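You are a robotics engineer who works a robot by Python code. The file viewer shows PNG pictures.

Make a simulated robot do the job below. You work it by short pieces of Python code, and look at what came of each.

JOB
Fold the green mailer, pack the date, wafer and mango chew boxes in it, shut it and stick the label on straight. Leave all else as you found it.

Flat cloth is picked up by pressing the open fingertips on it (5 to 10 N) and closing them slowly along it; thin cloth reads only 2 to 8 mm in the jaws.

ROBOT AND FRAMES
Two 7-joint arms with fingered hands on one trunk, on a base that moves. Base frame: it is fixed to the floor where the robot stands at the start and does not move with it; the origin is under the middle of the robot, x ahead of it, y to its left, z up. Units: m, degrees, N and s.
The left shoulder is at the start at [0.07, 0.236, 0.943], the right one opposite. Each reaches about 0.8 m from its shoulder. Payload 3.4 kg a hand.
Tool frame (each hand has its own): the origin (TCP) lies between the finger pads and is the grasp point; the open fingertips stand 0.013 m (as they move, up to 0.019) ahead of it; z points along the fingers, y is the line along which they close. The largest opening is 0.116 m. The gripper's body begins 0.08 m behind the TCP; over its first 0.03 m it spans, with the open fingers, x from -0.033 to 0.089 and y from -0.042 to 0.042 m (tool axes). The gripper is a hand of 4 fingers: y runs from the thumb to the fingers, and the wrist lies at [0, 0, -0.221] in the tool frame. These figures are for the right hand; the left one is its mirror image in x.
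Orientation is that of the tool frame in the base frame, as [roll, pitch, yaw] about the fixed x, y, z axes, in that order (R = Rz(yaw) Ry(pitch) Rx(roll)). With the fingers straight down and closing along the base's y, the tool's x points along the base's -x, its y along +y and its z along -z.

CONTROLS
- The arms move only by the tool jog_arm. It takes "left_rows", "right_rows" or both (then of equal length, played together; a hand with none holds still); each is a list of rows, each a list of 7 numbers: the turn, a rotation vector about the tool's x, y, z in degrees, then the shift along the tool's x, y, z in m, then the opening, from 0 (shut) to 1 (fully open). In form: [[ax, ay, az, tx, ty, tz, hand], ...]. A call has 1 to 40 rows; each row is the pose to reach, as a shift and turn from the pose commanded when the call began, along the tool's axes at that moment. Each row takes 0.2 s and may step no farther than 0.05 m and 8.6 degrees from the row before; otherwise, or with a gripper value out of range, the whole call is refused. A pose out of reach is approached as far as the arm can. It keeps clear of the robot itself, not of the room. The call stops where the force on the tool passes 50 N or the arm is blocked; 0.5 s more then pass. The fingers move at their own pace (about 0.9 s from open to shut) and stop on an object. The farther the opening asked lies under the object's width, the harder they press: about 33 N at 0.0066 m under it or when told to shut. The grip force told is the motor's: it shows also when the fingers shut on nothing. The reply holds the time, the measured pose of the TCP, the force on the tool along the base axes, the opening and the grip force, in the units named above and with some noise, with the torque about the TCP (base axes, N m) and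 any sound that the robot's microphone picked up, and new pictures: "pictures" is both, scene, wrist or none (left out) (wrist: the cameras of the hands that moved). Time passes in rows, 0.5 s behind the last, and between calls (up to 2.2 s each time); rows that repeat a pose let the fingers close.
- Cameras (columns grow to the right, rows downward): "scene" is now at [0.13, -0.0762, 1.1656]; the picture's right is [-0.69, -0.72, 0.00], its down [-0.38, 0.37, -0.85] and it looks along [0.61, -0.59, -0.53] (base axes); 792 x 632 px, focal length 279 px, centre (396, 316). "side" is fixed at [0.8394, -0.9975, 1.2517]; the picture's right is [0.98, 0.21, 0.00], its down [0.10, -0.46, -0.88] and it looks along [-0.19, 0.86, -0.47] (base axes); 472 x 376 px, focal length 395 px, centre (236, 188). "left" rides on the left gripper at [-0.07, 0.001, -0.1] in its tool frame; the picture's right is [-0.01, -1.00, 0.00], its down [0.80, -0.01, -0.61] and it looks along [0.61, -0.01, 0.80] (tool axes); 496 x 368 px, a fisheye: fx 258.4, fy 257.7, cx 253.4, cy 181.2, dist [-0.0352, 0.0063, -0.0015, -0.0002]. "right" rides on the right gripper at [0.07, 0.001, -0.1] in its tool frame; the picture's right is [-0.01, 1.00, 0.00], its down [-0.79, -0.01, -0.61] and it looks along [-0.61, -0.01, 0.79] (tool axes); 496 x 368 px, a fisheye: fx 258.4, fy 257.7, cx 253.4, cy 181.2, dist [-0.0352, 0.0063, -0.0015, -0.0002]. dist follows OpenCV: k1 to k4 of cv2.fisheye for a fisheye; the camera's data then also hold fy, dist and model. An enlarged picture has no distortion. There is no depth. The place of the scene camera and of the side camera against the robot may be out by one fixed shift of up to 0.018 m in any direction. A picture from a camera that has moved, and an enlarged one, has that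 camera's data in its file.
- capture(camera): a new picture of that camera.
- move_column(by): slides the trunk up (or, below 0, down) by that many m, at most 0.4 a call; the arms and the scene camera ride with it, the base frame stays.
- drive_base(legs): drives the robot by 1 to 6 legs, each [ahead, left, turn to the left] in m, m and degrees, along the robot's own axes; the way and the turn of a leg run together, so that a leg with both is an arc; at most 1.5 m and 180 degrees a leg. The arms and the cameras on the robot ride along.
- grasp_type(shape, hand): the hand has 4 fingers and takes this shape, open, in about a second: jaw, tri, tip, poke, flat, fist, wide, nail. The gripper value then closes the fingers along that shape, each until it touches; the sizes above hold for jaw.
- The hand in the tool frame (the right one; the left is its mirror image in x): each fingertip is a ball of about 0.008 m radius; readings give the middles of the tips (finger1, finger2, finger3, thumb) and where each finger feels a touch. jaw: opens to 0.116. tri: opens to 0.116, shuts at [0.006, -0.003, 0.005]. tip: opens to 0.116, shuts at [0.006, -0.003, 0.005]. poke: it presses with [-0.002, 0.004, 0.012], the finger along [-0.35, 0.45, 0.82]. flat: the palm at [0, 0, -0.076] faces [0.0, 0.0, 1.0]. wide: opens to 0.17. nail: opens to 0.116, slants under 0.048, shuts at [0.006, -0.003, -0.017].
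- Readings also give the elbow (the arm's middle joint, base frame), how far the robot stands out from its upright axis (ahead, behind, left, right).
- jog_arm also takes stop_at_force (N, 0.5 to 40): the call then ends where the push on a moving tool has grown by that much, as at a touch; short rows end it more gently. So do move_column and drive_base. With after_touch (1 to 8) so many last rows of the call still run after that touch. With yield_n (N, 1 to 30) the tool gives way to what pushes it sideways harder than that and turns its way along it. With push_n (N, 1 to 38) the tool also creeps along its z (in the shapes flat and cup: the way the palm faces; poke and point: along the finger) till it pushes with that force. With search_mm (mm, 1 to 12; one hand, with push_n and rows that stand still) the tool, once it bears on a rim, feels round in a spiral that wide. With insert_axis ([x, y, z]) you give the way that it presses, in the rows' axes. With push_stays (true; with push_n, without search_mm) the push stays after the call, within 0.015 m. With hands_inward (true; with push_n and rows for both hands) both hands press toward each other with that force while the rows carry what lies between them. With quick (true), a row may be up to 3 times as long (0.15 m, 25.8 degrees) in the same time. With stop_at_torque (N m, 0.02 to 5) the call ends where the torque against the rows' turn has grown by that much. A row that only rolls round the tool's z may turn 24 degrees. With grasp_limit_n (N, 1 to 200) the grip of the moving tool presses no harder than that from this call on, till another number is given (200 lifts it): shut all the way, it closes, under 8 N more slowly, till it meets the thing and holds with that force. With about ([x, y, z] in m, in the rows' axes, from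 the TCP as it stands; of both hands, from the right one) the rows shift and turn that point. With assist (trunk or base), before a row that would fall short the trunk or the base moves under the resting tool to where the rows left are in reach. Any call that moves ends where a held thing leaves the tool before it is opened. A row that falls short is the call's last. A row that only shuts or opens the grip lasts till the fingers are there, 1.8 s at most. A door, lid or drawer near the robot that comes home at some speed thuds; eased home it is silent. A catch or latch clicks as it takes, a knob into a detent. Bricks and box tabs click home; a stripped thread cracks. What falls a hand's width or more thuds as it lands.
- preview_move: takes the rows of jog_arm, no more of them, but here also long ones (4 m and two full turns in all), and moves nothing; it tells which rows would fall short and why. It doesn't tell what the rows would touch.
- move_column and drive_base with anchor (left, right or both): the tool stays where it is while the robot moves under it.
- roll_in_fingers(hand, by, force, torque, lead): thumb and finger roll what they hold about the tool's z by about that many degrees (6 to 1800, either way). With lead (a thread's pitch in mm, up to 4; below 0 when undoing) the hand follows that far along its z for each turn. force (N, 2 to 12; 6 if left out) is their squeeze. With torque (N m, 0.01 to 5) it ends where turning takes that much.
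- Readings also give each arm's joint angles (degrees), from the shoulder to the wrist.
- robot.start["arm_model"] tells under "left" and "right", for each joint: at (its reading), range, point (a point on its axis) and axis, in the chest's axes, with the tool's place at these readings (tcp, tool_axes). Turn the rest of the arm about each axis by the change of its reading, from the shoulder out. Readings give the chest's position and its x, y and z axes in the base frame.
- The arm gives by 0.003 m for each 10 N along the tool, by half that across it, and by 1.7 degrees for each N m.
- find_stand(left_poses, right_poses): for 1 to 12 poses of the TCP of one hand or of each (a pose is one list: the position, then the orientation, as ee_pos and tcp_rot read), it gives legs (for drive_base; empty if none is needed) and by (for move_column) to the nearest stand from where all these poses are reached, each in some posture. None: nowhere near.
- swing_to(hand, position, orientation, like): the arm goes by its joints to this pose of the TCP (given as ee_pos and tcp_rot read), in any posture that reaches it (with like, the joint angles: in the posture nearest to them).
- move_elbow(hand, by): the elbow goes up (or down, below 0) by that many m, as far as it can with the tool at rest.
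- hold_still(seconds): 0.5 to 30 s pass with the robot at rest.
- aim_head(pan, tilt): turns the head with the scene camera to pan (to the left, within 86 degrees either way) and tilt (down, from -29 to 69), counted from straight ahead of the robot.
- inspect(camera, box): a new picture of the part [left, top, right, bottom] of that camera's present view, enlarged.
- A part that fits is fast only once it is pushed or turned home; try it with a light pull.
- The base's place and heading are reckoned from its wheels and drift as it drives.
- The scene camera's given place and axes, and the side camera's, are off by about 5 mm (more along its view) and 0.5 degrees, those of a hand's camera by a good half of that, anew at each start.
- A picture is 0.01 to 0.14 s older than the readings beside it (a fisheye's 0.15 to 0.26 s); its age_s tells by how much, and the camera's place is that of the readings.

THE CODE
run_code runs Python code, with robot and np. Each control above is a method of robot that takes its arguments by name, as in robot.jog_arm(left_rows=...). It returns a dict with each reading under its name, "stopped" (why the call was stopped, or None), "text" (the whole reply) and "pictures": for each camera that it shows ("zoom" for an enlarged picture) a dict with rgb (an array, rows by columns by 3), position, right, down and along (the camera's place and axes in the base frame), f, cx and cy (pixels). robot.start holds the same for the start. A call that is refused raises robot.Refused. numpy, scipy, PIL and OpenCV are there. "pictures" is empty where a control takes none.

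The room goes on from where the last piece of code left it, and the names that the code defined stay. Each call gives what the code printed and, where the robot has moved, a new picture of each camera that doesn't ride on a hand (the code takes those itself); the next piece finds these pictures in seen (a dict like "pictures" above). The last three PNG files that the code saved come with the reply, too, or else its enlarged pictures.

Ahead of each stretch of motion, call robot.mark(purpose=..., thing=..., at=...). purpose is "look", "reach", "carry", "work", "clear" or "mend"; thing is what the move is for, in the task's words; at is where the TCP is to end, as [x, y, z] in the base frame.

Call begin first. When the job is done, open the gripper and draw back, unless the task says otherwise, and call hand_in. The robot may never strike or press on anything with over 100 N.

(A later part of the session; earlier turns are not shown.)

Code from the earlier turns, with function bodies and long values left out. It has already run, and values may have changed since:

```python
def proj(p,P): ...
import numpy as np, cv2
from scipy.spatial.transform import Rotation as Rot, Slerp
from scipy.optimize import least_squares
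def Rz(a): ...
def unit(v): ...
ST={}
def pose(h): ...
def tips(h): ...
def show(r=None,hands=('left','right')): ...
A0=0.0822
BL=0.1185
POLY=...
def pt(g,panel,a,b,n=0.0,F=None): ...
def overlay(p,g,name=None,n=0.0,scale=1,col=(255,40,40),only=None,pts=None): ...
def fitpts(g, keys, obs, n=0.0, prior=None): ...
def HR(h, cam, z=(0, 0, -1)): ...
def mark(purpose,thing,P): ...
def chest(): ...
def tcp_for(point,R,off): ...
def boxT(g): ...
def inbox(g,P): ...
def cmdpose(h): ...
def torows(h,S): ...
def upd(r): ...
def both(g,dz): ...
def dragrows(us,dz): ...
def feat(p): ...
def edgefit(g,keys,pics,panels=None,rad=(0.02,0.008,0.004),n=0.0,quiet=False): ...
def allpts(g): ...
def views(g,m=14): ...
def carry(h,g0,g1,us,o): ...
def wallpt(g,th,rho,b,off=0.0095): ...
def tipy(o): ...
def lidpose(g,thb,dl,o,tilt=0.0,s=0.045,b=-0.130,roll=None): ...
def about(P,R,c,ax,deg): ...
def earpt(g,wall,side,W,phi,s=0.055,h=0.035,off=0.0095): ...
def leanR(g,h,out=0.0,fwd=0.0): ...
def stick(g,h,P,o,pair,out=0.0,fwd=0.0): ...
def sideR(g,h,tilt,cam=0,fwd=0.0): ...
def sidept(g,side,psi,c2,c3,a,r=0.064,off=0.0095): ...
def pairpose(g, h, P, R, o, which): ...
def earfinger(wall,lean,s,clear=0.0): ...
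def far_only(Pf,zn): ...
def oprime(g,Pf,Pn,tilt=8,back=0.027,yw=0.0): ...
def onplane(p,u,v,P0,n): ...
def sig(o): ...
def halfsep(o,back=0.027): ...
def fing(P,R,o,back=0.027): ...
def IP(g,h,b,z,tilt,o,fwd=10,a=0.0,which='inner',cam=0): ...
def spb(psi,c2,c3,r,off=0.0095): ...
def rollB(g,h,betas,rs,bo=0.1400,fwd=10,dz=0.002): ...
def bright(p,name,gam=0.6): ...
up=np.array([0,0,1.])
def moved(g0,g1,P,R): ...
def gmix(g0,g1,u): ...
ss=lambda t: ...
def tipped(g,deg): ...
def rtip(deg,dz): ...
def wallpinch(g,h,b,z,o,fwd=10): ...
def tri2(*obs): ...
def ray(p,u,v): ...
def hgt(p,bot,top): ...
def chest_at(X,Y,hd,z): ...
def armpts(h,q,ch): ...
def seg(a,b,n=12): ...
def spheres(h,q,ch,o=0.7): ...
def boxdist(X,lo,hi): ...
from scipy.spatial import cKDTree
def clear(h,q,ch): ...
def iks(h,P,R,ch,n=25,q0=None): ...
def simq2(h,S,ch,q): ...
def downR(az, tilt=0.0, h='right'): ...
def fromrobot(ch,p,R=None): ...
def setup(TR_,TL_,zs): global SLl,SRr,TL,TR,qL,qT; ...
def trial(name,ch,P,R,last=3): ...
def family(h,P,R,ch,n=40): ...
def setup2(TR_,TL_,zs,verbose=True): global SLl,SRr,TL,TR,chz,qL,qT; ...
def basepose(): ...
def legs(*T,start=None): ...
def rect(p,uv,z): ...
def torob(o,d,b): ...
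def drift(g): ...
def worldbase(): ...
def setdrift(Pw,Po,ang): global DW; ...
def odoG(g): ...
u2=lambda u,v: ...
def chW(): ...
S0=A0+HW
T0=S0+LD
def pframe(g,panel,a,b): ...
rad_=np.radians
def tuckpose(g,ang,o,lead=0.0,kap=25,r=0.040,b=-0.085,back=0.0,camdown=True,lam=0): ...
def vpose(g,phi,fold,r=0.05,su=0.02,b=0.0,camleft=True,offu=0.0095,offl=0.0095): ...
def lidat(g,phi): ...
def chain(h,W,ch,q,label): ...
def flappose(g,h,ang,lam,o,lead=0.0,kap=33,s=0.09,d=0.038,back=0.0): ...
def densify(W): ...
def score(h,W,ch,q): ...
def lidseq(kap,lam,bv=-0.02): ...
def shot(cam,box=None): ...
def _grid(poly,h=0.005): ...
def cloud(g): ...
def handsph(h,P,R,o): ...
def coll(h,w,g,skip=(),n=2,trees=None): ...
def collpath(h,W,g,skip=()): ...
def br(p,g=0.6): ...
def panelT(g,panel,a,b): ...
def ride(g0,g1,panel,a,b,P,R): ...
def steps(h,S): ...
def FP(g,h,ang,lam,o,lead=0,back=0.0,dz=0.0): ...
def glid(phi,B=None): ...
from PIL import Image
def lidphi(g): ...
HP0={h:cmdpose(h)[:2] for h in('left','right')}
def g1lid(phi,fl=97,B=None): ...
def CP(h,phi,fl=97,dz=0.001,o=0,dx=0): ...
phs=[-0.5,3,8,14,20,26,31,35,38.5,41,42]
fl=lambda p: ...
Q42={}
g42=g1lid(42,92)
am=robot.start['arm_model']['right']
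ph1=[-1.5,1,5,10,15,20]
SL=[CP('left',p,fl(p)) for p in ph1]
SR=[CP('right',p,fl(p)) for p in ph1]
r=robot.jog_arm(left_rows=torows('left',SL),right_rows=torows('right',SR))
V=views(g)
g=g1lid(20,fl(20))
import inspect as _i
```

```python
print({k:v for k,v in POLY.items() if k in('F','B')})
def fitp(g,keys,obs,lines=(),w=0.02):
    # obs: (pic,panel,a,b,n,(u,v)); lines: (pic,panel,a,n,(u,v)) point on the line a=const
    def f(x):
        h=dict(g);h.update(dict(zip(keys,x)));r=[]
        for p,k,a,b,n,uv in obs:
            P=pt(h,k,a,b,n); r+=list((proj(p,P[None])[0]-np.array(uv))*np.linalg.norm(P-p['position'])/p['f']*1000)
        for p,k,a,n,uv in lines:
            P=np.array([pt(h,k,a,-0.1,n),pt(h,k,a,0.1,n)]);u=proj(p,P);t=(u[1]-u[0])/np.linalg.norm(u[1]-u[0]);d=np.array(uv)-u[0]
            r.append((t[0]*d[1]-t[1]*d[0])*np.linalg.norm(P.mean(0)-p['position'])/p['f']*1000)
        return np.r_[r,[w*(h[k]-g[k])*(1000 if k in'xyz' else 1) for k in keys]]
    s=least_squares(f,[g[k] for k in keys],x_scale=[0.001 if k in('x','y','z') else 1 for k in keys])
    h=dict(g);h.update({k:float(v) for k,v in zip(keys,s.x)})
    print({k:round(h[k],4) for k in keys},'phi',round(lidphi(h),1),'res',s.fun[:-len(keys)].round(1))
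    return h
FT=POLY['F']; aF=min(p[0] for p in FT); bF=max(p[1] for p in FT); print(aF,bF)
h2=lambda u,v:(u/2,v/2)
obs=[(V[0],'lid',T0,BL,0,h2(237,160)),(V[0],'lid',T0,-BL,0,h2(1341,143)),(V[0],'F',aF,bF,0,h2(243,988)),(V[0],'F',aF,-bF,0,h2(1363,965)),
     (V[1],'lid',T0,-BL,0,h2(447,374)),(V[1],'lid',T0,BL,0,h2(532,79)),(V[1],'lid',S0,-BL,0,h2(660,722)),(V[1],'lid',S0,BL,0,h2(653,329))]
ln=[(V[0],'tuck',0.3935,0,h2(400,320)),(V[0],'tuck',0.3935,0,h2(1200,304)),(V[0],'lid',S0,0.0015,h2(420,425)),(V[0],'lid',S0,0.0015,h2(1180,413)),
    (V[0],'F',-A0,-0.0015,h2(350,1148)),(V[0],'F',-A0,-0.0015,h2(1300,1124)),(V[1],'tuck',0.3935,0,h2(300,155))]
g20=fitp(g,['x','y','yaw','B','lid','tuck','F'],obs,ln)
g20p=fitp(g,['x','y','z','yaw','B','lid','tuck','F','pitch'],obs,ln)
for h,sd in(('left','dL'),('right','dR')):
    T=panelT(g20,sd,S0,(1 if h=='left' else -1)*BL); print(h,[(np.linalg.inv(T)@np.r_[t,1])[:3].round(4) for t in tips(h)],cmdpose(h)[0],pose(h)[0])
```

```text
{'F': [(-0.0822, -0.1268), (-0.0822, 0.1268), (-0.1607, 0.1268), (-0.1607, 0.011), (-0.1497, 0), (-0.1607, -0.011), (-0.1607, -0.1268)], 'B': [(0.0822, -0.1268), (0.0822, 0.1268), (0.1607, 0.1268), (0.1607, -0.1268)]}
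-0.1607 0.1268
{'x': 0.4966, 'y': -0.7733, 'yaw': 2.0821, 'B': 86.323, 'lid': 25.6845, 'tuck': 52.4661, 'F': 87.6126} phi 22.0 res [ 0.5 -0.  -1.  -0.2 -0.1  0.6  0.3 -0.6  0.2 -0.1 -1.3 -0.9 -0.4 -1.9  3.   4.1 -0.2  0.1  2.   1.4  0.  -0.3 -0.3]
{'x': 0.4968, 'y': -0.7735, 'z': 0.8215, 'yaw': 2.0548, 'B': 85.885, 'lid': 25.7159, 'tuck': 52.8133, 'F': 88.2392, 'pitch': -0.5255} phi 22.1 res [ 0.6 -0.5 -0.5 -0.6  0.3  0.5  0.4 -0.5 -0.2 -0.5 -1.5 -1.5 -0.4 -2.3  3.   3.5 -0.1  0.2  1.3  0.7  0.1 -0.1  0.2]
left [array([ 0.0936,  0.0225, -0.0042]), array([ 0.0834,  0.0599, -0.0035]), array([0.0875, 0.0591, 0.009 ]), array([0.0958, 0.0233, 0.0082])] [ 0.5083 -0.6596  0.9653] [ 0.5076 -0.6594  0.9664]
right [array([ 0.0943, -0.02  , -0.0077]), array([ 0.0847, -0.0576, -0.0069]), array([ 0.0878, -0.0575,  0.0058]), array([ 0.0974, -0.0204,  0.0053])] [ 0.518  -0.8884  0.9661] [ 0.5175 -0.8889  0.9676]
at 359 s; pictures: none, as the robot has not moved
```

```python
G1=dict(g20,dL=96,dR=96); HP0={h:cmdpose(h)[:2] for h in('left','right')}; gA=dict(G1)
def g1lid(phi,fl=96,B=None,**k):
    B=float(np.interp(phi,[22,45],[G1['B'],87.5])) if B is None else B
    return dict(G1,B=B,lid=phi+90-B,dL=fl,dR=fl,**k)
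fl=lambda p:float(np.interp(p,[22,42],[96,95]))
phs=[26,31,36,40,43,44.5]
Q44={}
for h in('left','right'):
    S=[CP(h,p,fl(p),dz=0) for p in phs]
    out=simq2(h,S,chest(),np.array(ST[h+'_joint angles'],float)); Q44[h]=out[-1][0]
    for p,s,(q,e,a) in zip(phs,S,out):
        print(p,s[0].round(4),np.round(q).astype(int).tolist(),round(e,4),round(a,1),coll(h,s,g1lid(p,fl(p)),skip=(('dL','*'),('dR','*')),n=2))
```

```text
26 [ 0.5035 -0.6596  0.9602] [70, 61, -86, 120, -135, 40, -12] 0.0 0.0 [(0.005, 'tuck', 'prox'), (0.011, 'lid', 'tip')]
31 [ 0.4981 -0.6597  0.9535] [65, 63, -85, 122, -148, 38, -6] 0.0 0.0 [(0.005, 'tuck', 'prox'), (0.011, 'lid', 'tip')]
36 [ 0.4933 -0.6597  0.9463] [59, 63, -84, 124, -161, 36, 0] 0.0 0.0 [(0.005, 'tuck', 'prox'), (0.011, 'lid', 'tip')]
40 [ 0.4899 -0.6596  0.9403] [24, 56, -49, 124, -162, 39, -20] 0.0 0.0 [(0.005, 'tuck', 'prox'), (0.011, 'lid', 'tip')]
43 [ 0.4877 -0.6597  0.9356] [8, 47, -33, 124, -162, 39, -36] 0.0 0.0 [(0.005, 'tuck', 'prox'), (0.006, 'oL', 'link')]
44.5 [ 0.4866 -0.6597  0.9333] [3, 42, -28, 124, -162, 39, -42] 0.0 0.0 [(0.003, 'oL', 'link'), (0.003, 'sL', 'link')]
26 [ 0.5132 -0.8887  0.9612] [43, 53, -55, 116, -130, 49, -34] 0.0 0.0 [(0.005, 'tuck', 'prox'), (0.01, 'lid', 'tip')]
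31 [ 0.5077 -0.889   0.9545] [39, 55, -55, 119, -138, 44, -31] 0.0 0.0 [(0.006, 'tuck', 'prox'), (0.01, 'lid', 'tip')]
36 [ 0.5028 -0.8894  0.9474] [33, 55, -54, 121, -148, 40, -29] 0.0 0.0 [(0.006, 'tuck', 'prox'), (0.01, 'lid', 'tip')]
40 [ 0.4994 -0.8896  0.9415] [29, 55, -52, 121, -156, 36, -26] 0.0 0.0 [(0.006, 'tuck', 'prox'), (0.01, 'lid', 'tip')]
43 [ 0.4971 -0.8898  0.9369] [24, 55, -50, 121, -162, 34, -25] 0.0 0.0 [(0.006, 'tuck', 'prox'), (0.008, 'iR', 'tip')]
44.5 [ 0.496  -0.8898  0.9346] [17, 51, -43, 121, -162, 34, -32] 0.0 0.0 [(0.005, 'iR', 'tip'), (0.005, 'oR', 'link')]
at 359 s; pictures: none, as the robot has not moved
```

```python
phs=[25,30,35,39,42,44]
SL=[CP('left',p,fl(p),dz=0) for p in phs]; SR=[CP('right',p,fl(p),dz=0) for p in phs]
mark('work','mailer lid (swing it down by its dust flaps)',SR[-1][0])
r=robot.jog_arm(left_rows=torows('left',SL),right_rows=torows('right',SR)); upd(r); show(r)
print(ST['left_moment'],ST['right_moment'])
g=g1lid(44,95); V=views(g)
overlay(V[0],g,'o1.png',scale=2); overlay(V[1],g,'o2.png',scale=2)
Image.fromarray(V[0]['rgb']).resize((1584,1264),Image.LANCZOS).save('o3.png')
```

```text
t 360.5 stopped: None
L P [ 0.4868 -0.6604  0.9332] z [ 0.8  -0.42 -0.44] y [ 0.26  0.89 -0.38] F [-1.7 -3.6  3. ] op 0.0136 g 28.3 q [7, 47, -33, 125, -164, 39, -35] elb [ 0.09 -0.36  1.01]
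R P [ 0.495  -0.891   0.9354] z [ 0.76  0.48 -0.44] y [ 0.34 -0.87 -0.37] F [-1.2  0.7  2.8] op 0.0147 g 27.9 q [22, 54, -49, 122, -165, 34, -25] elb [ 0.13 -1.23  1.04]
   | left_touch: [[-0.0172, -0.0012, 0.0036], [0.0194, 0.0024, 0.0038], [0.0182, -0.0034, -0.0001], [-0.0189, -0.0068, -0.0002]]
   | right_touch: [[0.018, 0.0002, 0.0019], [-0.0207, 0.0016, 0.0026], [-0.0186, -0.0046, -0.0004], [0.019, -0.0065, -0.001]]
   | left joints allow a turn about the tool's z of: [140.0, -150.0]
   | right joints allow a turn about the tool's z of: [190.0, -140.0]
[0.49, 0.01, 0.12] [-0.3, -0.23, -0.16]
at 360 s; pictures: scene, side, o1.png, o2.png, o3.png
```

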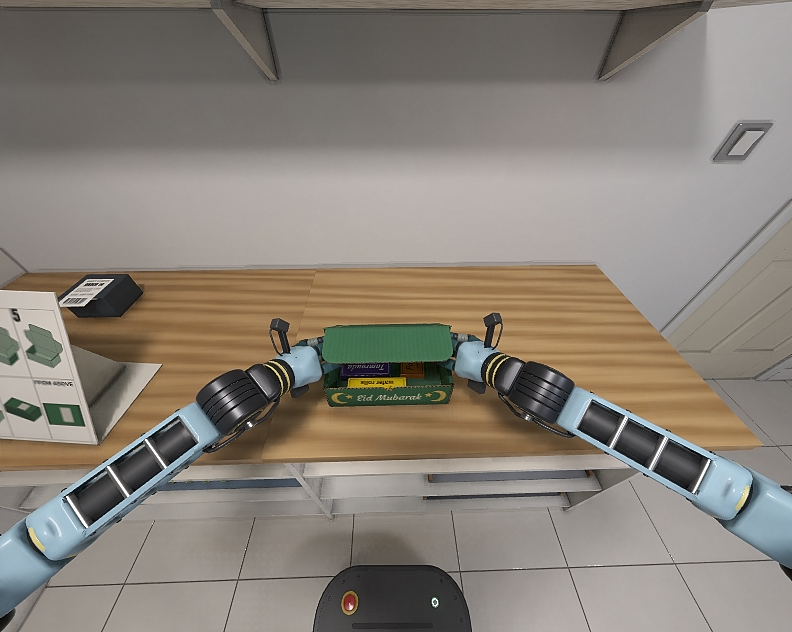

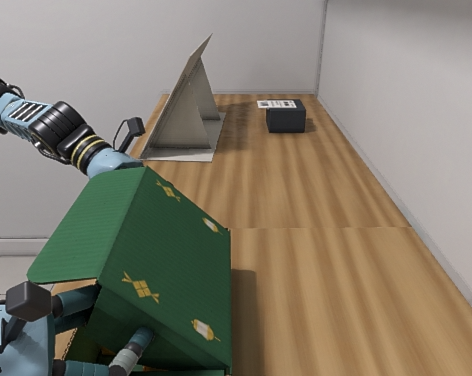

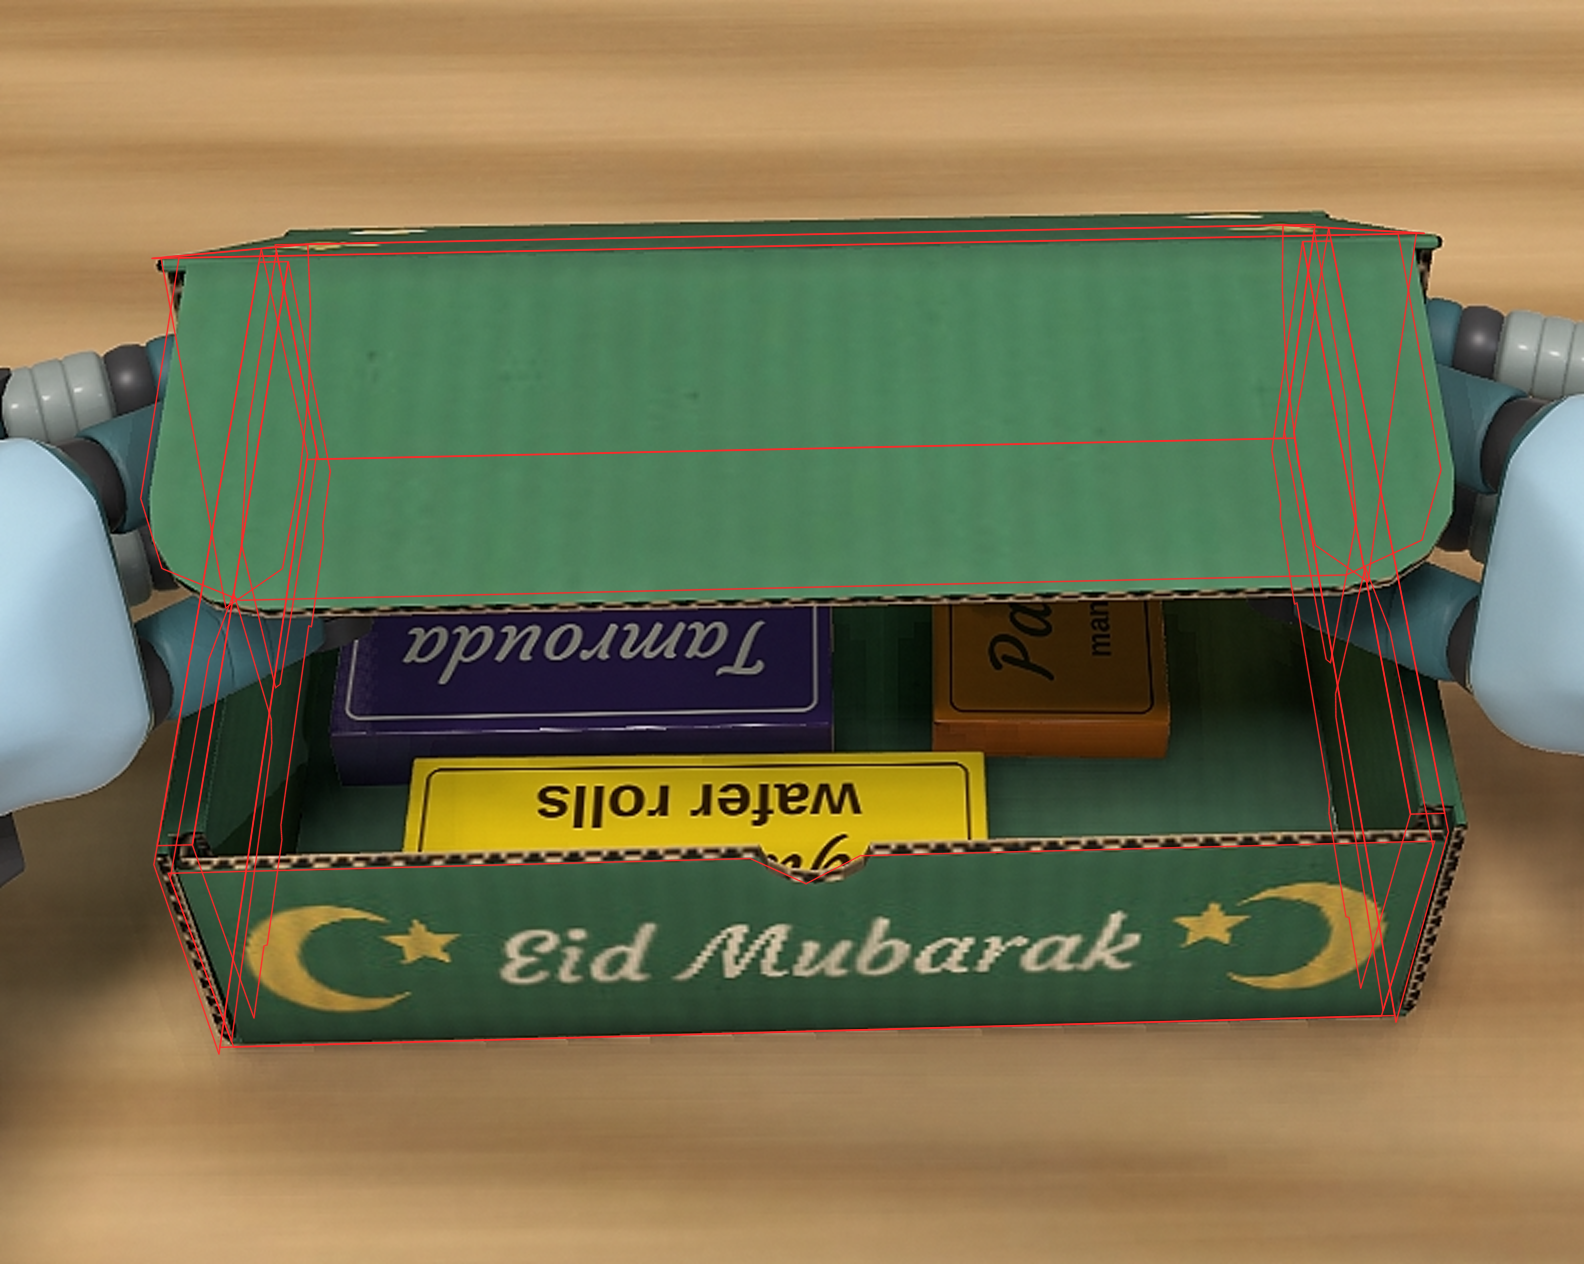

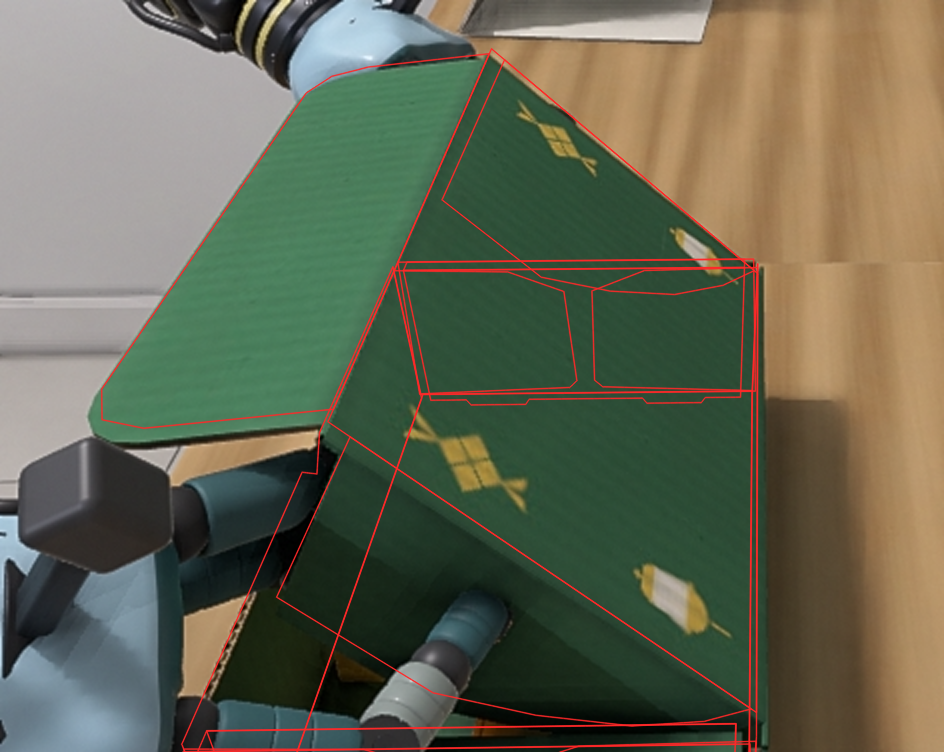

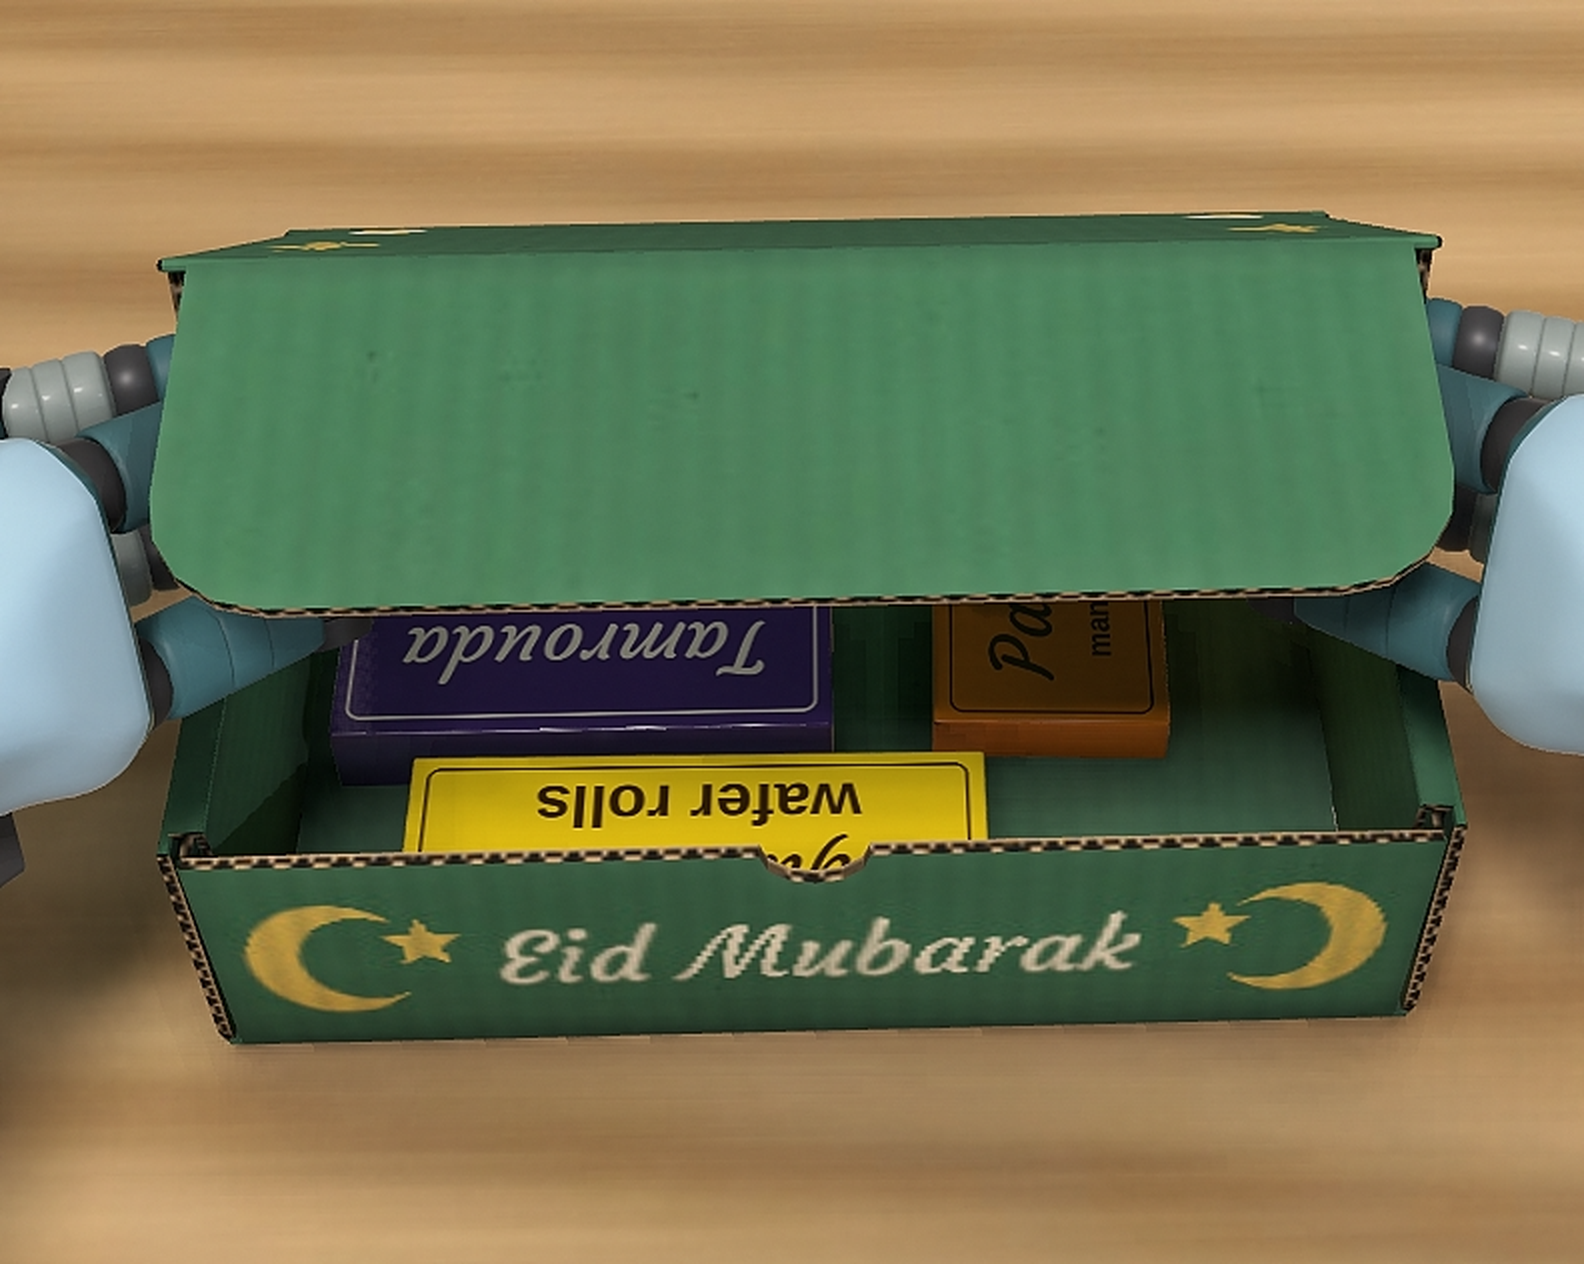

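```python
obs=[(V[0],'lid',T0,BL,0,h2(161,266)),(V[0],'lid',T0,-BL,0,h2(1439,242)),(V[0],'F',aF,bF,0,h2(176,865)),(V[0],'F',aF,-bF,0,h2(1447,835)),
     (V[1],'lid',T0,-BL,0,h2(324,437)),(V[1],'lid',T0,BL,0,h2(489,57)),(V[1],'lid',S0,-BL,0,h2(760,718)),(V[1],'lid',S0,BL,0,h2(757,268))]
ln=[(V[0],'tuck',0.3935,0,h2(400,611)),(V[0],'tuck',0.3935,0,h2(1200,594)),(V[0],'lid',S0,-0.0015,h2(420,228)),(V[0],'lid',S0,-0.0015,h2(1180,214)),
    (V[0],'F',-A0,-0.0015,h2(350,1040)),(V[0],'F',-A0,-0.0015,h2(1300,1018)),(V[1],'tuck',0.3935,0,h2(200,250))]
g44=fitp(g,['x','y','yaw','B','lid','tuck','F'],obs,ln)
pl=shot('left'); pr=shot('right')
Image.fromarray(np.hstack([bright(pl['rgb']) if False else pl['rgb'],pr['rgb']])).resize((1984,736),Image.LANCZOS).point(lambda v:255*(v/255)**0.6).save('o3.png')
```

```text
{'x': 0.4984, 'y': -0.7753, 'yaw': 2.1299, 'B': 87.6691, 'lid': 47.5411, 'tuck': 51.8166, 'F': 87.2076} phi 45.2 res [ 0.5  0.7 -1.   0.4  0.6  0.4 -0.8 -0.2 -0.3 -1.1 -0.5 -0.9  0.2 -0.3  1.2  3.2 -0.  -0.4  0.6  0.3  0.5 -0.6 -0.3]
at 360 s; pictures: o3.png
```

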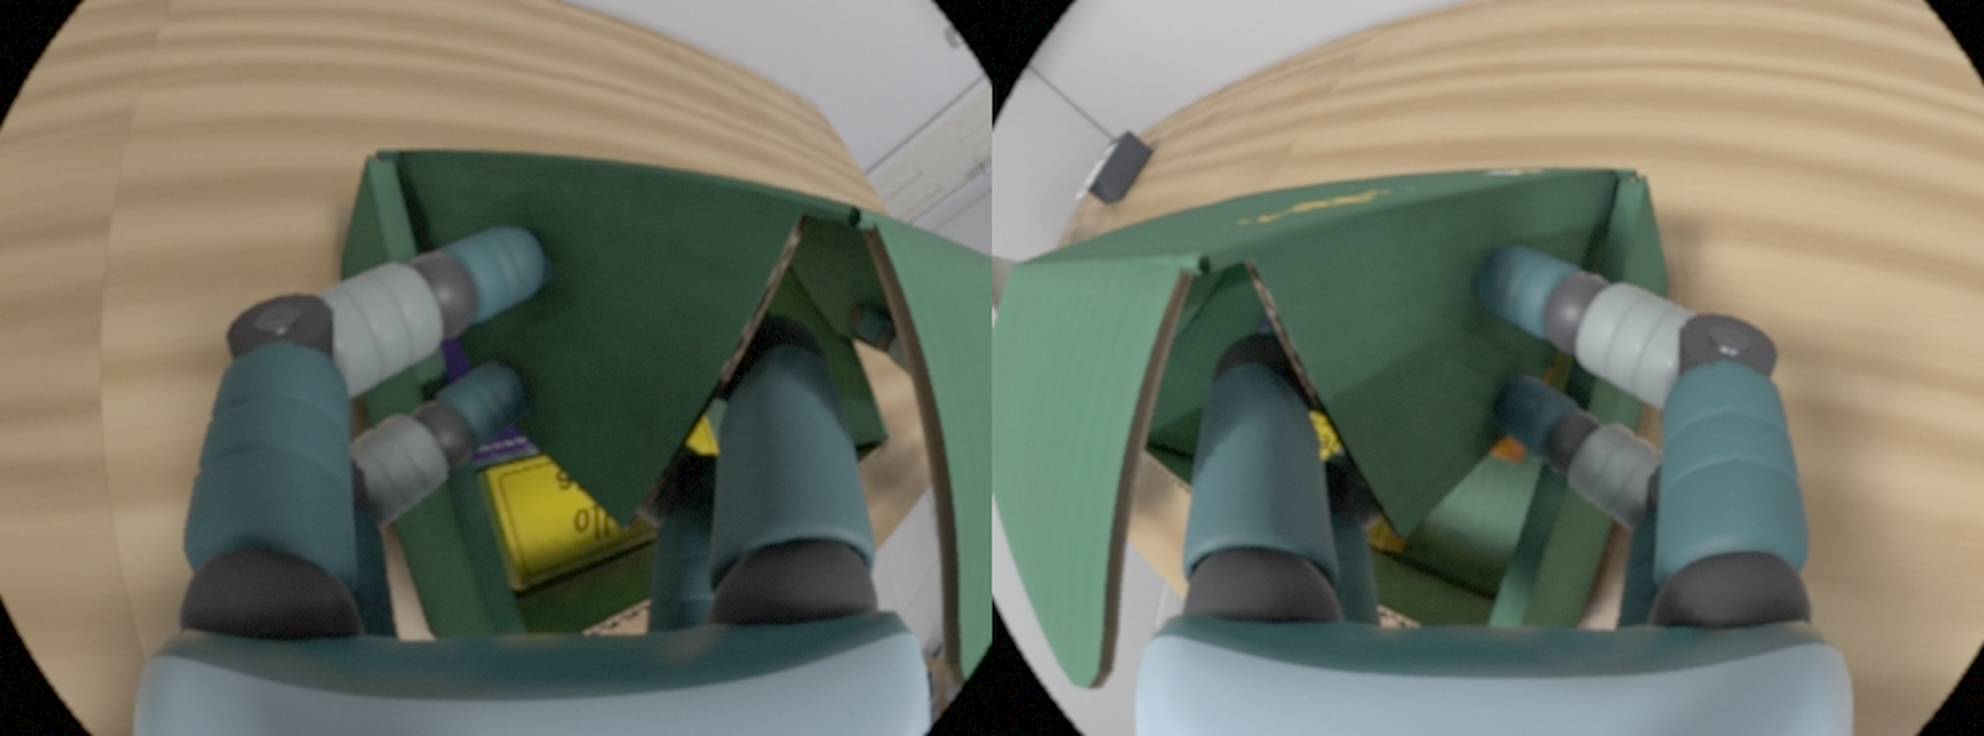

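```python
from scipy.optimize import differential_evolution, minimize
G2=dict(g44,dL=91,dR=91)
TR2={k:cKDTree(X) for k,X in cloud(G2).items()}
ALL=cKDTree(np.vstack(list(cloud(G2).values())))
def clr(h,w,tree=None):
    n_,C_,rr=handsph(h,*w[:3]); return float(((tree or ALL).query(C_)[0]-rr-0.0015).min())
def wpath(h,x,n=9,P=None,R=None):
    P0,R0=(pose(h) if P is None else (P,R)); sg=1 if h=='left' else -1
    _,es,eb,en=pframe(G2,'lid',S0+0.09,0); ed=np.cross(es,eb); ed=ed if ed[2]<0 else -ed; eo=sg*eb; M=np.stack([es,ed,eo],1)
    c1=M@x[0:3]; c2=M@np.array([x[3],x[4],x[5]]); W=[]
    for t in np.linspace(0,1,n):
        p=P0+2*t*(1-t)*c1+t*t*c2; W.append((p,R0@Rot.from_euler('yx',[x[6]*t,x[7]*t],degrees=True).as_matrix(),x[8]))
    return W
WX={}
for h in('right','left'):
    def cost(x):
        W=wpath(h,x,11); c=np.array([clr(h,w) for w in W[1:]])
        tgt=np.array([0.002,0.003,0.004,0.005,0.006,0.008,0.01,0.013,0.016,0.02])
        return (np.maximum(tgt-c,0)**2).sum()*1e6+20*np.linalg.norm(x[3:6])+0.0006*(x[6]**2+x[7]**2)
    s=differential_evolution(cost,[(0,0.08),(0,0.06),(-0.01,0.02),(0.03,0.12),(0,0.07),(0,0.07),(-20,20),(-15,15),(0.15,0.3)],maxiter=60,popsize=12,seed=1,tol=1e-3)
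    WX[h]=s.x; W=wpath(h,s.x,11); print(h,s.x.round(3),round(s.fun,2),[coll(h,w,G2,(),1,TR2)[0] for w in W]); print(W[-1][0])
for cl in(True,False):
    for phi,fo in((45,80),(64,103),(72,100)):
        P,R,o=vpose(G2,phi,fo,b=-0.01,camleft=cl)
        print(cl,phi,fo,P.round(3),R[:,2].round(2),round(o,2))
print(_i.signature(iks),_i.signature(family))
```

```text
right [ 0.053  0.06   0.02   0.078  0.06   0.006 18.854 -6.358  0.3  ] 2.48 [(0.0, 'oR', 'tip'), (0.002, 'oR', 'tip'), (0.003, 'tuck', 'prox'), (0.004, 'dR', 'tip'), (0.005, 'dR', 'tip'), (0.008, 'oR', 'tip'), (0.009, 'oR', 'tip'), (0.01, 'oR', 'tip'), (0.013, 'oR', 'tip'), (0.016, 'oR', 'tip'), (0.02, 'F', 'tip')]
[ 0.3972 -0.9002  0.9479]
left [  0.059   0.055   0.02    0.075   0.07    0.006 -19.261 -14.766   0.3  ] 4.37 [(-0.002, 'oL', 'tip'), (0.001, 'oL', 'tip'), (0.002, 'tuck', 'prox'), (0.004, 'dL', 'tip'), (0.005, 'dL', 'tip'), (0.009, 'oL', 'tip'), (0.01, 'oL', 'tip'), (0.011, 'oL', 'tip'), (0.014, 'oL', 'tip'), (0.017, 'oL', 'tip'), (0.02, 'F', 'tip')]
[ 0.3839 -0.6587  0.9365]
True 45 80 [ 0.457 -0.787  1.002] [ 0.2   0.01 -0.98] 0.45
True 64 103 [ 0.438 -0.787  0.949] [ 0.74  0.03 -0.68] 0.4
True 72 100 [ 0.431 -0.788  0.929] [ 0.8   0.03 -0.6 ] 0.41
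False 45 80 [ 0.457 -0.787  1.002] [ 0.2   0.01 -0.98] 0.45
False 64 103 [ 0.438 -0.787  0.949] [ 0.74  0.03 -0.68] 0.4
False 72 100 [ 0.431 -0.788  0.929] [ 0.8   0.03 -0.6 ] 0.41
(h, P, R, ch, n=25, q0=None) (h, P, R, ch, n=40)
at 360 s; pictures: none, as the robot has not moved
```

```python
G2=dict(G2,tuck=52)
PH=45.2
def lowpair(g,phi,fold,r=0.052,b=-0.01,off=0.0095): return pt(dict(g,lid=phi+90-g['B'],tuck=fold),'tuck',T0+r,b,-off)
def vfix(g,phi,fold,Vp,camleft,r=0.052,b=-0.01,lift=0.0):
    P,R,o=Vp; y=R[:,1]*(1 if camleft else -1); L0=P+R[:,2]*0.005-y*tipy(o)
    return (P+lowpair(g,phi,fold,r,b)-L0+up*lift,R,o)
def bez(C,t):
    C=[np.array(c,float) for c in C]
    while len(C)>1: C=[a+(b-a)*t for a,b in zip(C[:-1],C[1:])]
    return C[0]
def resample(S,dmax=0.03,amax=7.5,prof=None):
    # S dense list of poses -> rows with bounded steps
    d=[0]
    for i,(a,b) in enumerate(zip(S[:-1],S[1:])):
        dm=dmax if prof is None else prof(i/(len(S)-1))
        d.append(d[-1]+max(np.linalg.norm(b[0]-a[0])/dm,np.degrees(Rot.from_matrix(a[1].T@b[1]).magnitude())/amax,abs(b[2]-a[2])/0.25,1e-6))
    d=np.array(d); n=int(np.ceil(d[-1])); out=[]
    for u in np.linspace(0,d[-1],n+1)[1:]:
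        i=min(np.searchsorted(d,u,'right')-1,len(S)-2); f=(u-d[i])/(d[i+1]-d[i]); a,b=S[i],S[i+1]
        out.append((a[0]+(b[0]-a[0])*f,a[1]@Rot.from_rotvec(f*Rot.from_matrix(a[1].T@b[1]).as_rotvec()).as_matrix(),a[2]+(b[2]-a[2])*f))
    return out
def rmix(R0,R1,f): return R0@Rot.from_rotvec(f*Rot.from_matrix(R0.T@R1).as_rotvec()).as_matrix()
from scipy.interpolate import CubicSpline, PchipInterpolator
from scipy.spatial.transform import RotationSpline
def spline(K,n=120):
    t=[0]
    for a,b in zip(K[:-1],K[1:]): t.append(t[-1]+np.sqrt(np.linalg.norm(b[0]-a[0])+0.001*np.degrees(Rot.from_matrix(a[1].T@b[1]).magnitude())+1e-4))
    t=np.array(t); cs=CubicSpline(t,[k[0] for k in K],bc_type='natural'); oo=PchipInterpolator(t,[k[2] for k in K])
    Rb=K[len(K)//2][1]; rv=PchipInterpolator(t,[Rot.from_matrix(Rb.T@k[1]).as_rotvec() for k in K])
    return [(cs(u),Rb@Rot.from_rotvec(rv(u)).as_matrix(),float(oo(u))) for u in np.linspace(0,t[-1],n)]
Pr,Rr=pose('right')
fa=Rz(G2['yaw'])@[1,0,0]; fb=Rz(G2['yaw'])@[0,1,0]
def off(a,b,z): return fa*a+fb*b+up*z
RES={}
for cl in(True,False):
    Vp=vpose(G2,PH,82,r=0.052,b=-0.01,camleft=cl)
    V0=vfix(G2,PH,52,Vp,cl,lift=0.02)
    for mid in (0.35,):
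        Ry1=Rr@Rot.from_euler('y',5,degrees=True).as_matrix()
        K=[(Pr,Rr,0.25),(Pr+off(-0.04,-0.004,0.003),rmix(Rr,Ry1,0.6),0.25),(Pr+off(-0.082,-0.014,0.005),Ry1,0.25),(Pr+off(-0.10,-0.06,0.03),rmix(Ry1,Vp[1],0.15),0.25),
           (Pr+off(-0.095,-0.055,0.11),rmix(Ry1,Vp[1],0.5),0.35),(V0[0]+off(-0.015,-0.05,0.035),rmix(Ry1,Vp[1],0.88),Vp[2]),V0]
        S=resample(spline(K),prof=lambda u:0.018 if u<0.33 else 0.035)
        out=simq2('right',S,chest(),np.array(ST['right_joint angles'],float)); RES[cl]=S
        print(cl,len(S))
        for s,(q,e,a) in zip(S,out): print(s[0].round(3),np.round(q).astype(int).tolist(),round(e,3),round(a,1),coll('right',s,G2,(),1,TR2))
        S2=[Vp]+[vpose(G2,p,f,r=0.052,b=-0.01,camleft=cl) for p,f in((50,88),(55,95),(60,102),(64,104),(70,100))]
        for s,(q,e,a) in zip(S2,simq2('right',S2,chest(),out[-1][0])): print('  V',s[0].round(3),np.round(q).astype(int).tolist(),round(e,3),round(a,1),round(s[2],2))
```

```text
True 20
[ 0.478 -0.894  0.937] [3, 45, -30, 126, -162, 37, -42] 0.0 0.0 [(-0.0, 'tuck', 'prox')]
[ 0.46  -0.896  0.938] [-6, 40, -23, 129, -162, 37, -49] 0.0 0.0 [(-0.002, 'tuck', 'prox')]
[ 0.443 -0.898  0.939] [-13, 36, -18, 133, -162, 37, -55] 0.0 0.0 [(0.001, 'tuck', 'knuckle')]
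[ 0.426 -0.901  0.939] [-20, 33, -15, 136, -162, 36, -59] 0.0 0.0 [(0.006, 'oR', 'tip')]
[ 0.411 -0.91   0.941] [-25, 35, -12, 138, -162, 34, -59] 0.0 0.0 [(0.014, 'oR', 'tip')]
[ 0.403 -0.925  0.946] [-27, 41, -8, 141, -157, 33, -60] 0.0 0.0 [(0.026, 'tuck', 'link')]
[ 0.399 -0.942  0.954] [-28, 52, -3, 142, -150, 33, -60] 0.0 0.1 [(0.034, 'tuck', 'link')]
[ 0.397 -0.957  0.969] [-31, 67, 4, 142, -140, 30, -59] 0.004 0.9 [(0.042, 'tuck', 'tip')]
[ 0.396 -0.964  0.985] [-34, 75, 13, 142, -126, 32, -67] 0.006 1.4 [(0.044, 'tuck', 'tip')]
[ 0.396 -0.966  1.002] [-29, 79, 16, 142, -115, 38, -75] 0.005 1.3 [(0.046, 'tuck', 'tip')]
[ 0.397 -0.964  1.018] [-23, 87, 15, 142, -108, 41, -77] 0.003 0.7 [(0.047, 'tuck', 'tip')]
[ 0.4   -0.957  1.034] [-23, 99, 20, 141, -101, 40, -77] 0.0 0.0 [(0.049, 'tuck', 'tip')]
[ 0.403 -0.946  1.049] [-26, 110, 27, 139, -91, 40, -81] 0.0 0.0 [(0.051, 'tuck', 'tip')]
[ 0.409 -0.93   1.062] [-29, 120, 34, 135, -83, 41, -86] 0.0 0.0 [(0.054, 'tuck', 'tip')]
[ 0.415 -0.911  1.072] [-32, 128, 41, 130, -76, 44, -90] 0.0 0.0 [(0.052, 'tuck', 'tip')]
[ 0.421 -0.89   1.079] [-35, 136, 46, 124, -71, 48, -95] 0.0 0.0 [(0.052, 'tuck', 'tip')]
[ 0.429 -0.867  1.083] [-38, 145, 51, 118, -67, 52, -99] 0.0 0.0 [(0.054, 'tuck', 'tip')]
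[ 0.437 -0.84   1.082] [-63, 145, 77, 111, -81, 73, -98] 0.0 0.0 [(0.053, 'tuck', 'tip')]
[ 0.445 -0.811  1.07 ] [-64, 145, 77, 112, -83, 70, -102] 0.022 6.5 [(0.042, 'tuck', 'tip')]
[ 0.451 -0.787  1.047] [-64, 145, 73, 114, -86, 65, -105] 0.041 11.9 [(0.02, 'tuck', 'tip')]
  V [ 0.456 -0.787  1.   ] [-64, 145, 66, 115, -89, 57, -103] 0.049 13.0 0.46
  V [ 0.45  -0.787  0.987] [-64, 145, 63, 121, -102, 55, -93] 0.046 11.8 0.45
  V [ 0.444 -0.787  0.973] [-64, 145, 60, 127, -119, 54, -82] 0.048 11.9 0.43
  V [ 0.441 -0.787  0.958] [-64, 145, 55, 131, -135, 55, -71] 0.054 13.2 0.42
  V [ 0.438 -0.787  0.948] [-64, 145, 51, 134, -144, 55, -65] 0.059 14.6 0.41
  V [ 0.432 -0.788  0.933] [-64, 145, 48, 135, -150, 55, -62] 0.066 16.1 0.42
False 20
[ 0.478 -0.894  0.937] [3, 45, -30, 126, -162, 37, -42] 0.0 0.0 [(-0.0, 'tuck', 'prox')]
[ 0.46  -0.896  0.938] [-6, 40, -23, 130, -162, 37, -49] 0.0 0.0 [(-0.002, 'tuck', 'prox')]
[ 0.443 -0.898  0.939] [-13, 36, -18, 133, -162, 37, -55] 0.0 0.0 [(0.001, 'tuck', 'knuckle')]
[ 0.426 -0.902  0.939] [-20, 33, -15, 136, -162, 36, -59] 0.0 0.0 [(0.006, 'oR', 'tip')]
[ 0.411 -0.911  0.941] [-25, 35, -12, 138, -162, 34, -59] 0.0 0.0 [(0.015, 'oR', 'tip')]
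[ 0.403 -0.926  0.946] [-29, 35, -8, 141, -161, 36, -57] 0.0 0.0 [(0.025, 'tuck', 'link')]
[ 0.399 -0.942  0.954] [-29, 39, -6, 142, -162, 37, -47] 0.01 1.6 [(0.033, 'tuck', 'link')]
[ 0.397 -0.957  0.969] [-26, 50, -6, 142, -162, 39, -30] 0.024 3.7 [(0.045, 'tuck', 'link')]
[ 0.396 -0.964  0.986] [-7, 73, -19, 142, -162, 41, 1] 0.037 5.3 [(0.045, 'tuck', 'link')]
[ 0.396 -0.966  1.002] [27, 75, -42, 142, -145, 55, 6] 0.042 6.8 [(0.042, 'tuck', 'tip')]
[ 0.397 -0.964  1.018] [47, 69, -53, 142, -137, 73, 13] 0.037 7.6 [(0.04, 'tuck', 'tip')]
[ 0.4   -0.957  1.034] [58, 63, -58, 142, -133, 85, 23] 0.027 6.5 [(0.041, 'tuck', 'tip')]
[ 0.403 -0.946  1.05 ] [64, 58, -59, 142, -130, 93, 31] 0.015 3.9 [(0.046, 'tuck', 'tip')]
[ 0.409 -0.93   1.062] [66, 53, -58, 142, -128, 99, 39] 0.001 0.3 [(0.052, 'tuck', 'tip')]
[ 0.415 -0.911  1.072] [69, 45, -58, 136, -125, 105, 45] 0.0 0.0 [(0.046, 'tuck', 'tip')]
[ 0.421 -0.89   1.079] [72, 37, -58, 129, -121, 110, 51] 0.0 0.0 [(0.046, 'tuck', 'tip')]
[ 0.429 -0.867  1.083] [74, 30, -58, 121, -119, 113, 56] 0.0 0.0 [(0.051, 'tuck', 'tip')]
[ 0.437 -0.84   1.082] [77, 24, -61, 112, -116, 113, 62] 0.0 0.0 [(0.051, 'tuck', 'tip')]
[ 0.445 -0.811  1.07 ] [76, 18, -61, 103, -116, 113, 67] 0.0 0.0 [(0.041, 'tuck', 'tip')]
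[ 0.451 -0.787  1.047] [75, 13, -63, 96, -117, 110, 70] 0.0 0.0 [(0.02, 'tuck', 'tip')]
  V [ 0.456 -0.787  1.   ] [71, 14, -66, 96, -121, 105, 69] 0.0 0.0 0.46
  V [ 0.45  -0.787  0.987] [68, 18, -70, 106, -130, 102, 74] 0.0 0.0 0.45
  V [ 0.444 -0.787  0.973] [66, 21, -76, 114, -142, 99, 80] 0.0 0.0 0.43
  V [ 0.441 -0.787  0.958] [64, 22, -84, 119, -157, 97, 86] 0.0 0.0 0.42
  V [ 0.438 -0.787  0.948] [68, 23, -93, 120, -162, 95, 94] 0.0 0.0 0.41
  V [ 0.432 -0.788  0.933] [76, 21, -104, 120, -162, 93, 104] 0.0 0.0 0.42
at 360 s; pictures: none, as the robot has not moved
```

```python
def V2(g,phi,fold,su=0.018,r=0.052,b=0.0,tau=20,camleft=False,offu=0.0095,offl=0.0095):
    g2=dict(g,lid=phi+90-g['B'],tuck=fold)
    U=pt(g2,'lid',T0-su,b,-offu); Lw=pt(g2,'tuck',T0+r,b,-offl); return V3(g,U,Lw,tau,camleft)
def V3(g,U,Lw,tau,camleft):
    y=unit(U-Lw); eb=Rz(g['yaw'])@[0,1,0]; z=np.cross(eb,y)
    if z[2]>0: z=-z
    z2=np.cos(rad_(tau))*z+np.sin(rad_(tau))*eb; x=np.cos(rad_(tau))*eb-np.sin(rad_(tau))*z
    R=HR('right',x if camleft else -x,z2); o=(np.linalg.norm(U-Lw)/2-0.008)/0.058
    return (tcp_for((U+Lw)/2,R,[(-0.019 if camleft else 0.019),0,0.005]),R,o)
q0=np.array(ST['right_joint angles'],float)
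for cl in(True,False):
  for tau in(0,20,35):
    Vh=V2(G2,PH,52,su=0.004,r=0.052,tau=tau,camleft=cl,offl=0.012,b=-0.01)
    Ry1=Rr@Rot.from_euler('y',6,degrees=True).as_matrix()
    K=[(Pr,Rr,0.25),(Pr+off(-0.036,-0.003,-0.001),rmix(Rr,Ry1,0.7),0.25),(Pr+off(-0.072,-0.018,0.002),Ry1,0.25),(Pr+off(-0.075,-0.06,0.02),rmix(Ry1,Vh[1],0.15),0.25),
       (Pr+off(-0.045,-0.06,0.09),rmix(Ry1,Vh[1],0.5),0.3),(Vh[0]+off(0,-0.06,0.045),rmix(Ry1,Vh[1],0.88),Vh[2]),(Vh[0]+up*0.008,Vh[1],Vh[2])]
    S=resample(spline(K),prof=lambda u:0.018 if u<0.33 else 0.035)
    S2=[Vh]+[V2(G2,p,f,su,tau=tau,camleft=cl,b=-0.01) for p,f,su in((46,62,0.007),(47,72,0.01),(48,82,0.013),(51,92,0.016),(55,100,0.018),(60,104,0.018),(64,104,0.018),(70,100,0.018))]
    out=simq2('right',S+S2,chest(),q0); RES[cl,tau]=(S,S2)
    print(cl,tau,len(S),'maxerr',round(max(o[1] for o in out),3),'minclr',min(coll('right',s,G2,(),1,TR2)[0] for s in S[:-1]),Vh[1][:,2].round(2))
    for i in(4,8,12,len(S),len(S)+4,len(S)+8): print('   ',i,np.round(out[i][0]).astype(int).tolist(),round(out[i][1],3))
    pv=robot.preview_move(right_rows=torows('right',S+S2)); print('   PV',pv['text'][:400])
```

```text
True 0 20 maxerr 0.0 minclr (-0.0, 'oR', 'tip') [-0.02 -0.   -1.  ]
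    4 [-24, 38, -11, 137, -159, 32, -59] 0.0
    8 [-3, 72, -10, 133, -112, 41, -81] 0.0
    12 [42, 53, -30, 119, -102, 85, -99] 0.0
    20 [75, 6, -63, 79, -109, 111, -115] 0.0
    24 [70, 16, -76, 109, -137, 100, -100] 0.0
    28 [77, 16, -106, 118, -162, 94, -73] 0.0
   PV every row is in reach
right fingertips at the last pose, as now bent (base frame): [[0.598, -0.623, 0.934], [0.611, -0.659, 0.935], [0.604, -0.661, 0.924], [0.593, -0.624, 0.922]]
True 20 18 maxerr 0.002 minclr (-0.0, 'oR', 'tip') [-0.03  0.34 -0.94]
    4 [-24, 40, -11, 137, -158, 31, -59] 0.0
    8 [-2, 75, -11, 130, -99, 34, -92] 0.0
    12 [45, 51, -32, 115, -94, 81, -107] 0.0
    18 [68, 18, -56, 90, -102, 98, -117] 0.0
    22 [58, 30, -65, 119, -134, 82, -110] 0.0
    26 [125, -4, -145, 127, -162, 57, -18] 0.002
   PV every row is in reach
right fingertips at the last pose, as now bent (base frame): [[0.59, -0.63, 0.941], [0.611, -0.66, 0.935], [0.604, -0.662, 0.924], [0.584, -0.631, 0.929]]
True 35 18 maxerr 0.0 minclr (-0.0, 'oR', 'tip') [-0.04  0.57 -0.82]
    4 [-24, 38, -11, 136, -159, 31, -59] 0.0
    8 [-10, 78, -9, 129, -93, 23, -98] 0.0
    12 [37, 56, -27, 116, -87, 70, -113] 0.0
    18 [61, 25, -50, 96, -95, 87, -122] 0.0
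    22 [48, 37, -55, 121, -126, 66, -123] 0.0
    26 [0, 19, -33, 128, -162, 55, -157] 0.0
   PV every row is in reach
right fingertips at the last pose, as now bent (base frame): [[0.585, -0.637, 0.946], [0.612, -0.661, 0.935], [0.605, -0.663, 0.924], [0.579, -0.637, 0.934]]
False 0 21 maxerr 0.007 minclr (-0.0, 'oR', 'tip') [-0.02 -0.   -1.  ]
    4 [-24, 35, -11, 137, -161, 33, -59] 0.0
    8 [-8, 34, -10, 142, -162, 71, -32] 0.007
    12 [27, 23, -23, 133, -160, 113, -7] 0.0
    21 [77, 7, -66, 79, -106, 110, 65] 0.0
    25 [72, 17, -78, 109, -135, 98, 82] 0.0
    29 [77, 16, -106, 118, -162, 94, 107] 0.0
   PV every row is in reach
right fingertips at the last pose, as now bent (base frame): [[0.605, -0.66, 0.929], [0.594, -0.624, 0.927], [0.602, -0.622, 0.937], [0.615, -0.658, 0.938]]
False 20 21 maxerr 0.002 minclr (-0.0, 'oR', 'tip') [-0.03  0.34 -0.94]
    4 [-25, 36, -10, 137, -160, 34, -58] 0.0
    8 [-8, 32, -5, 142, -153, 72, -35] 0.001
    12 [25, 19, -12, 131, -149, 112, -10] 0.0
    21 [59, 10, -44, 90, -114, 108, 60] 0.0
    25 [47, 23, -54, 119, -141, 89, 62] 0.0
    29 [125, -4, -145, 127, -162, 57, 162] 0.002
   PV every row is in reach
right fingertips at the last pose, as now bent (base frame): [[0.606, -0.662, 0.929], [0.586, -0.631, 0.934], [0.594, -0.628, 0.944], [0.615, -0.659, 0.938]]
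False 35 22 maxerr 0.0 minclr (-0.0, 'oR', 'tip') [-0.04  0.57 -0.82]
    4 [-24, 36, -11, 137, -160, 33, -58] 0.0
    8 [-10, 35, -2, 141, -145, 68, -37] 0.0
    12 [20, 28, -8, 130, -135, 102, -11] 0.0
    22 [46, 8, -28, 96, -117, 107, 52] 0.0
    26 [28, 20, -34, 121, -137, 83, 42] 0.0
    30 [-2, 17, -31, 128, -162, 56, 20] 0.0
   PV every row is in reach
right fingertips at the last pose, as now bent (base frame): [[0.607, -0.664, 0.929], [0.581, -0.638, 0.939], [0.589, -0.635, 0.949], [0.616, -0.659, 0.938]]
at 360 s; pictures: scene, side
```

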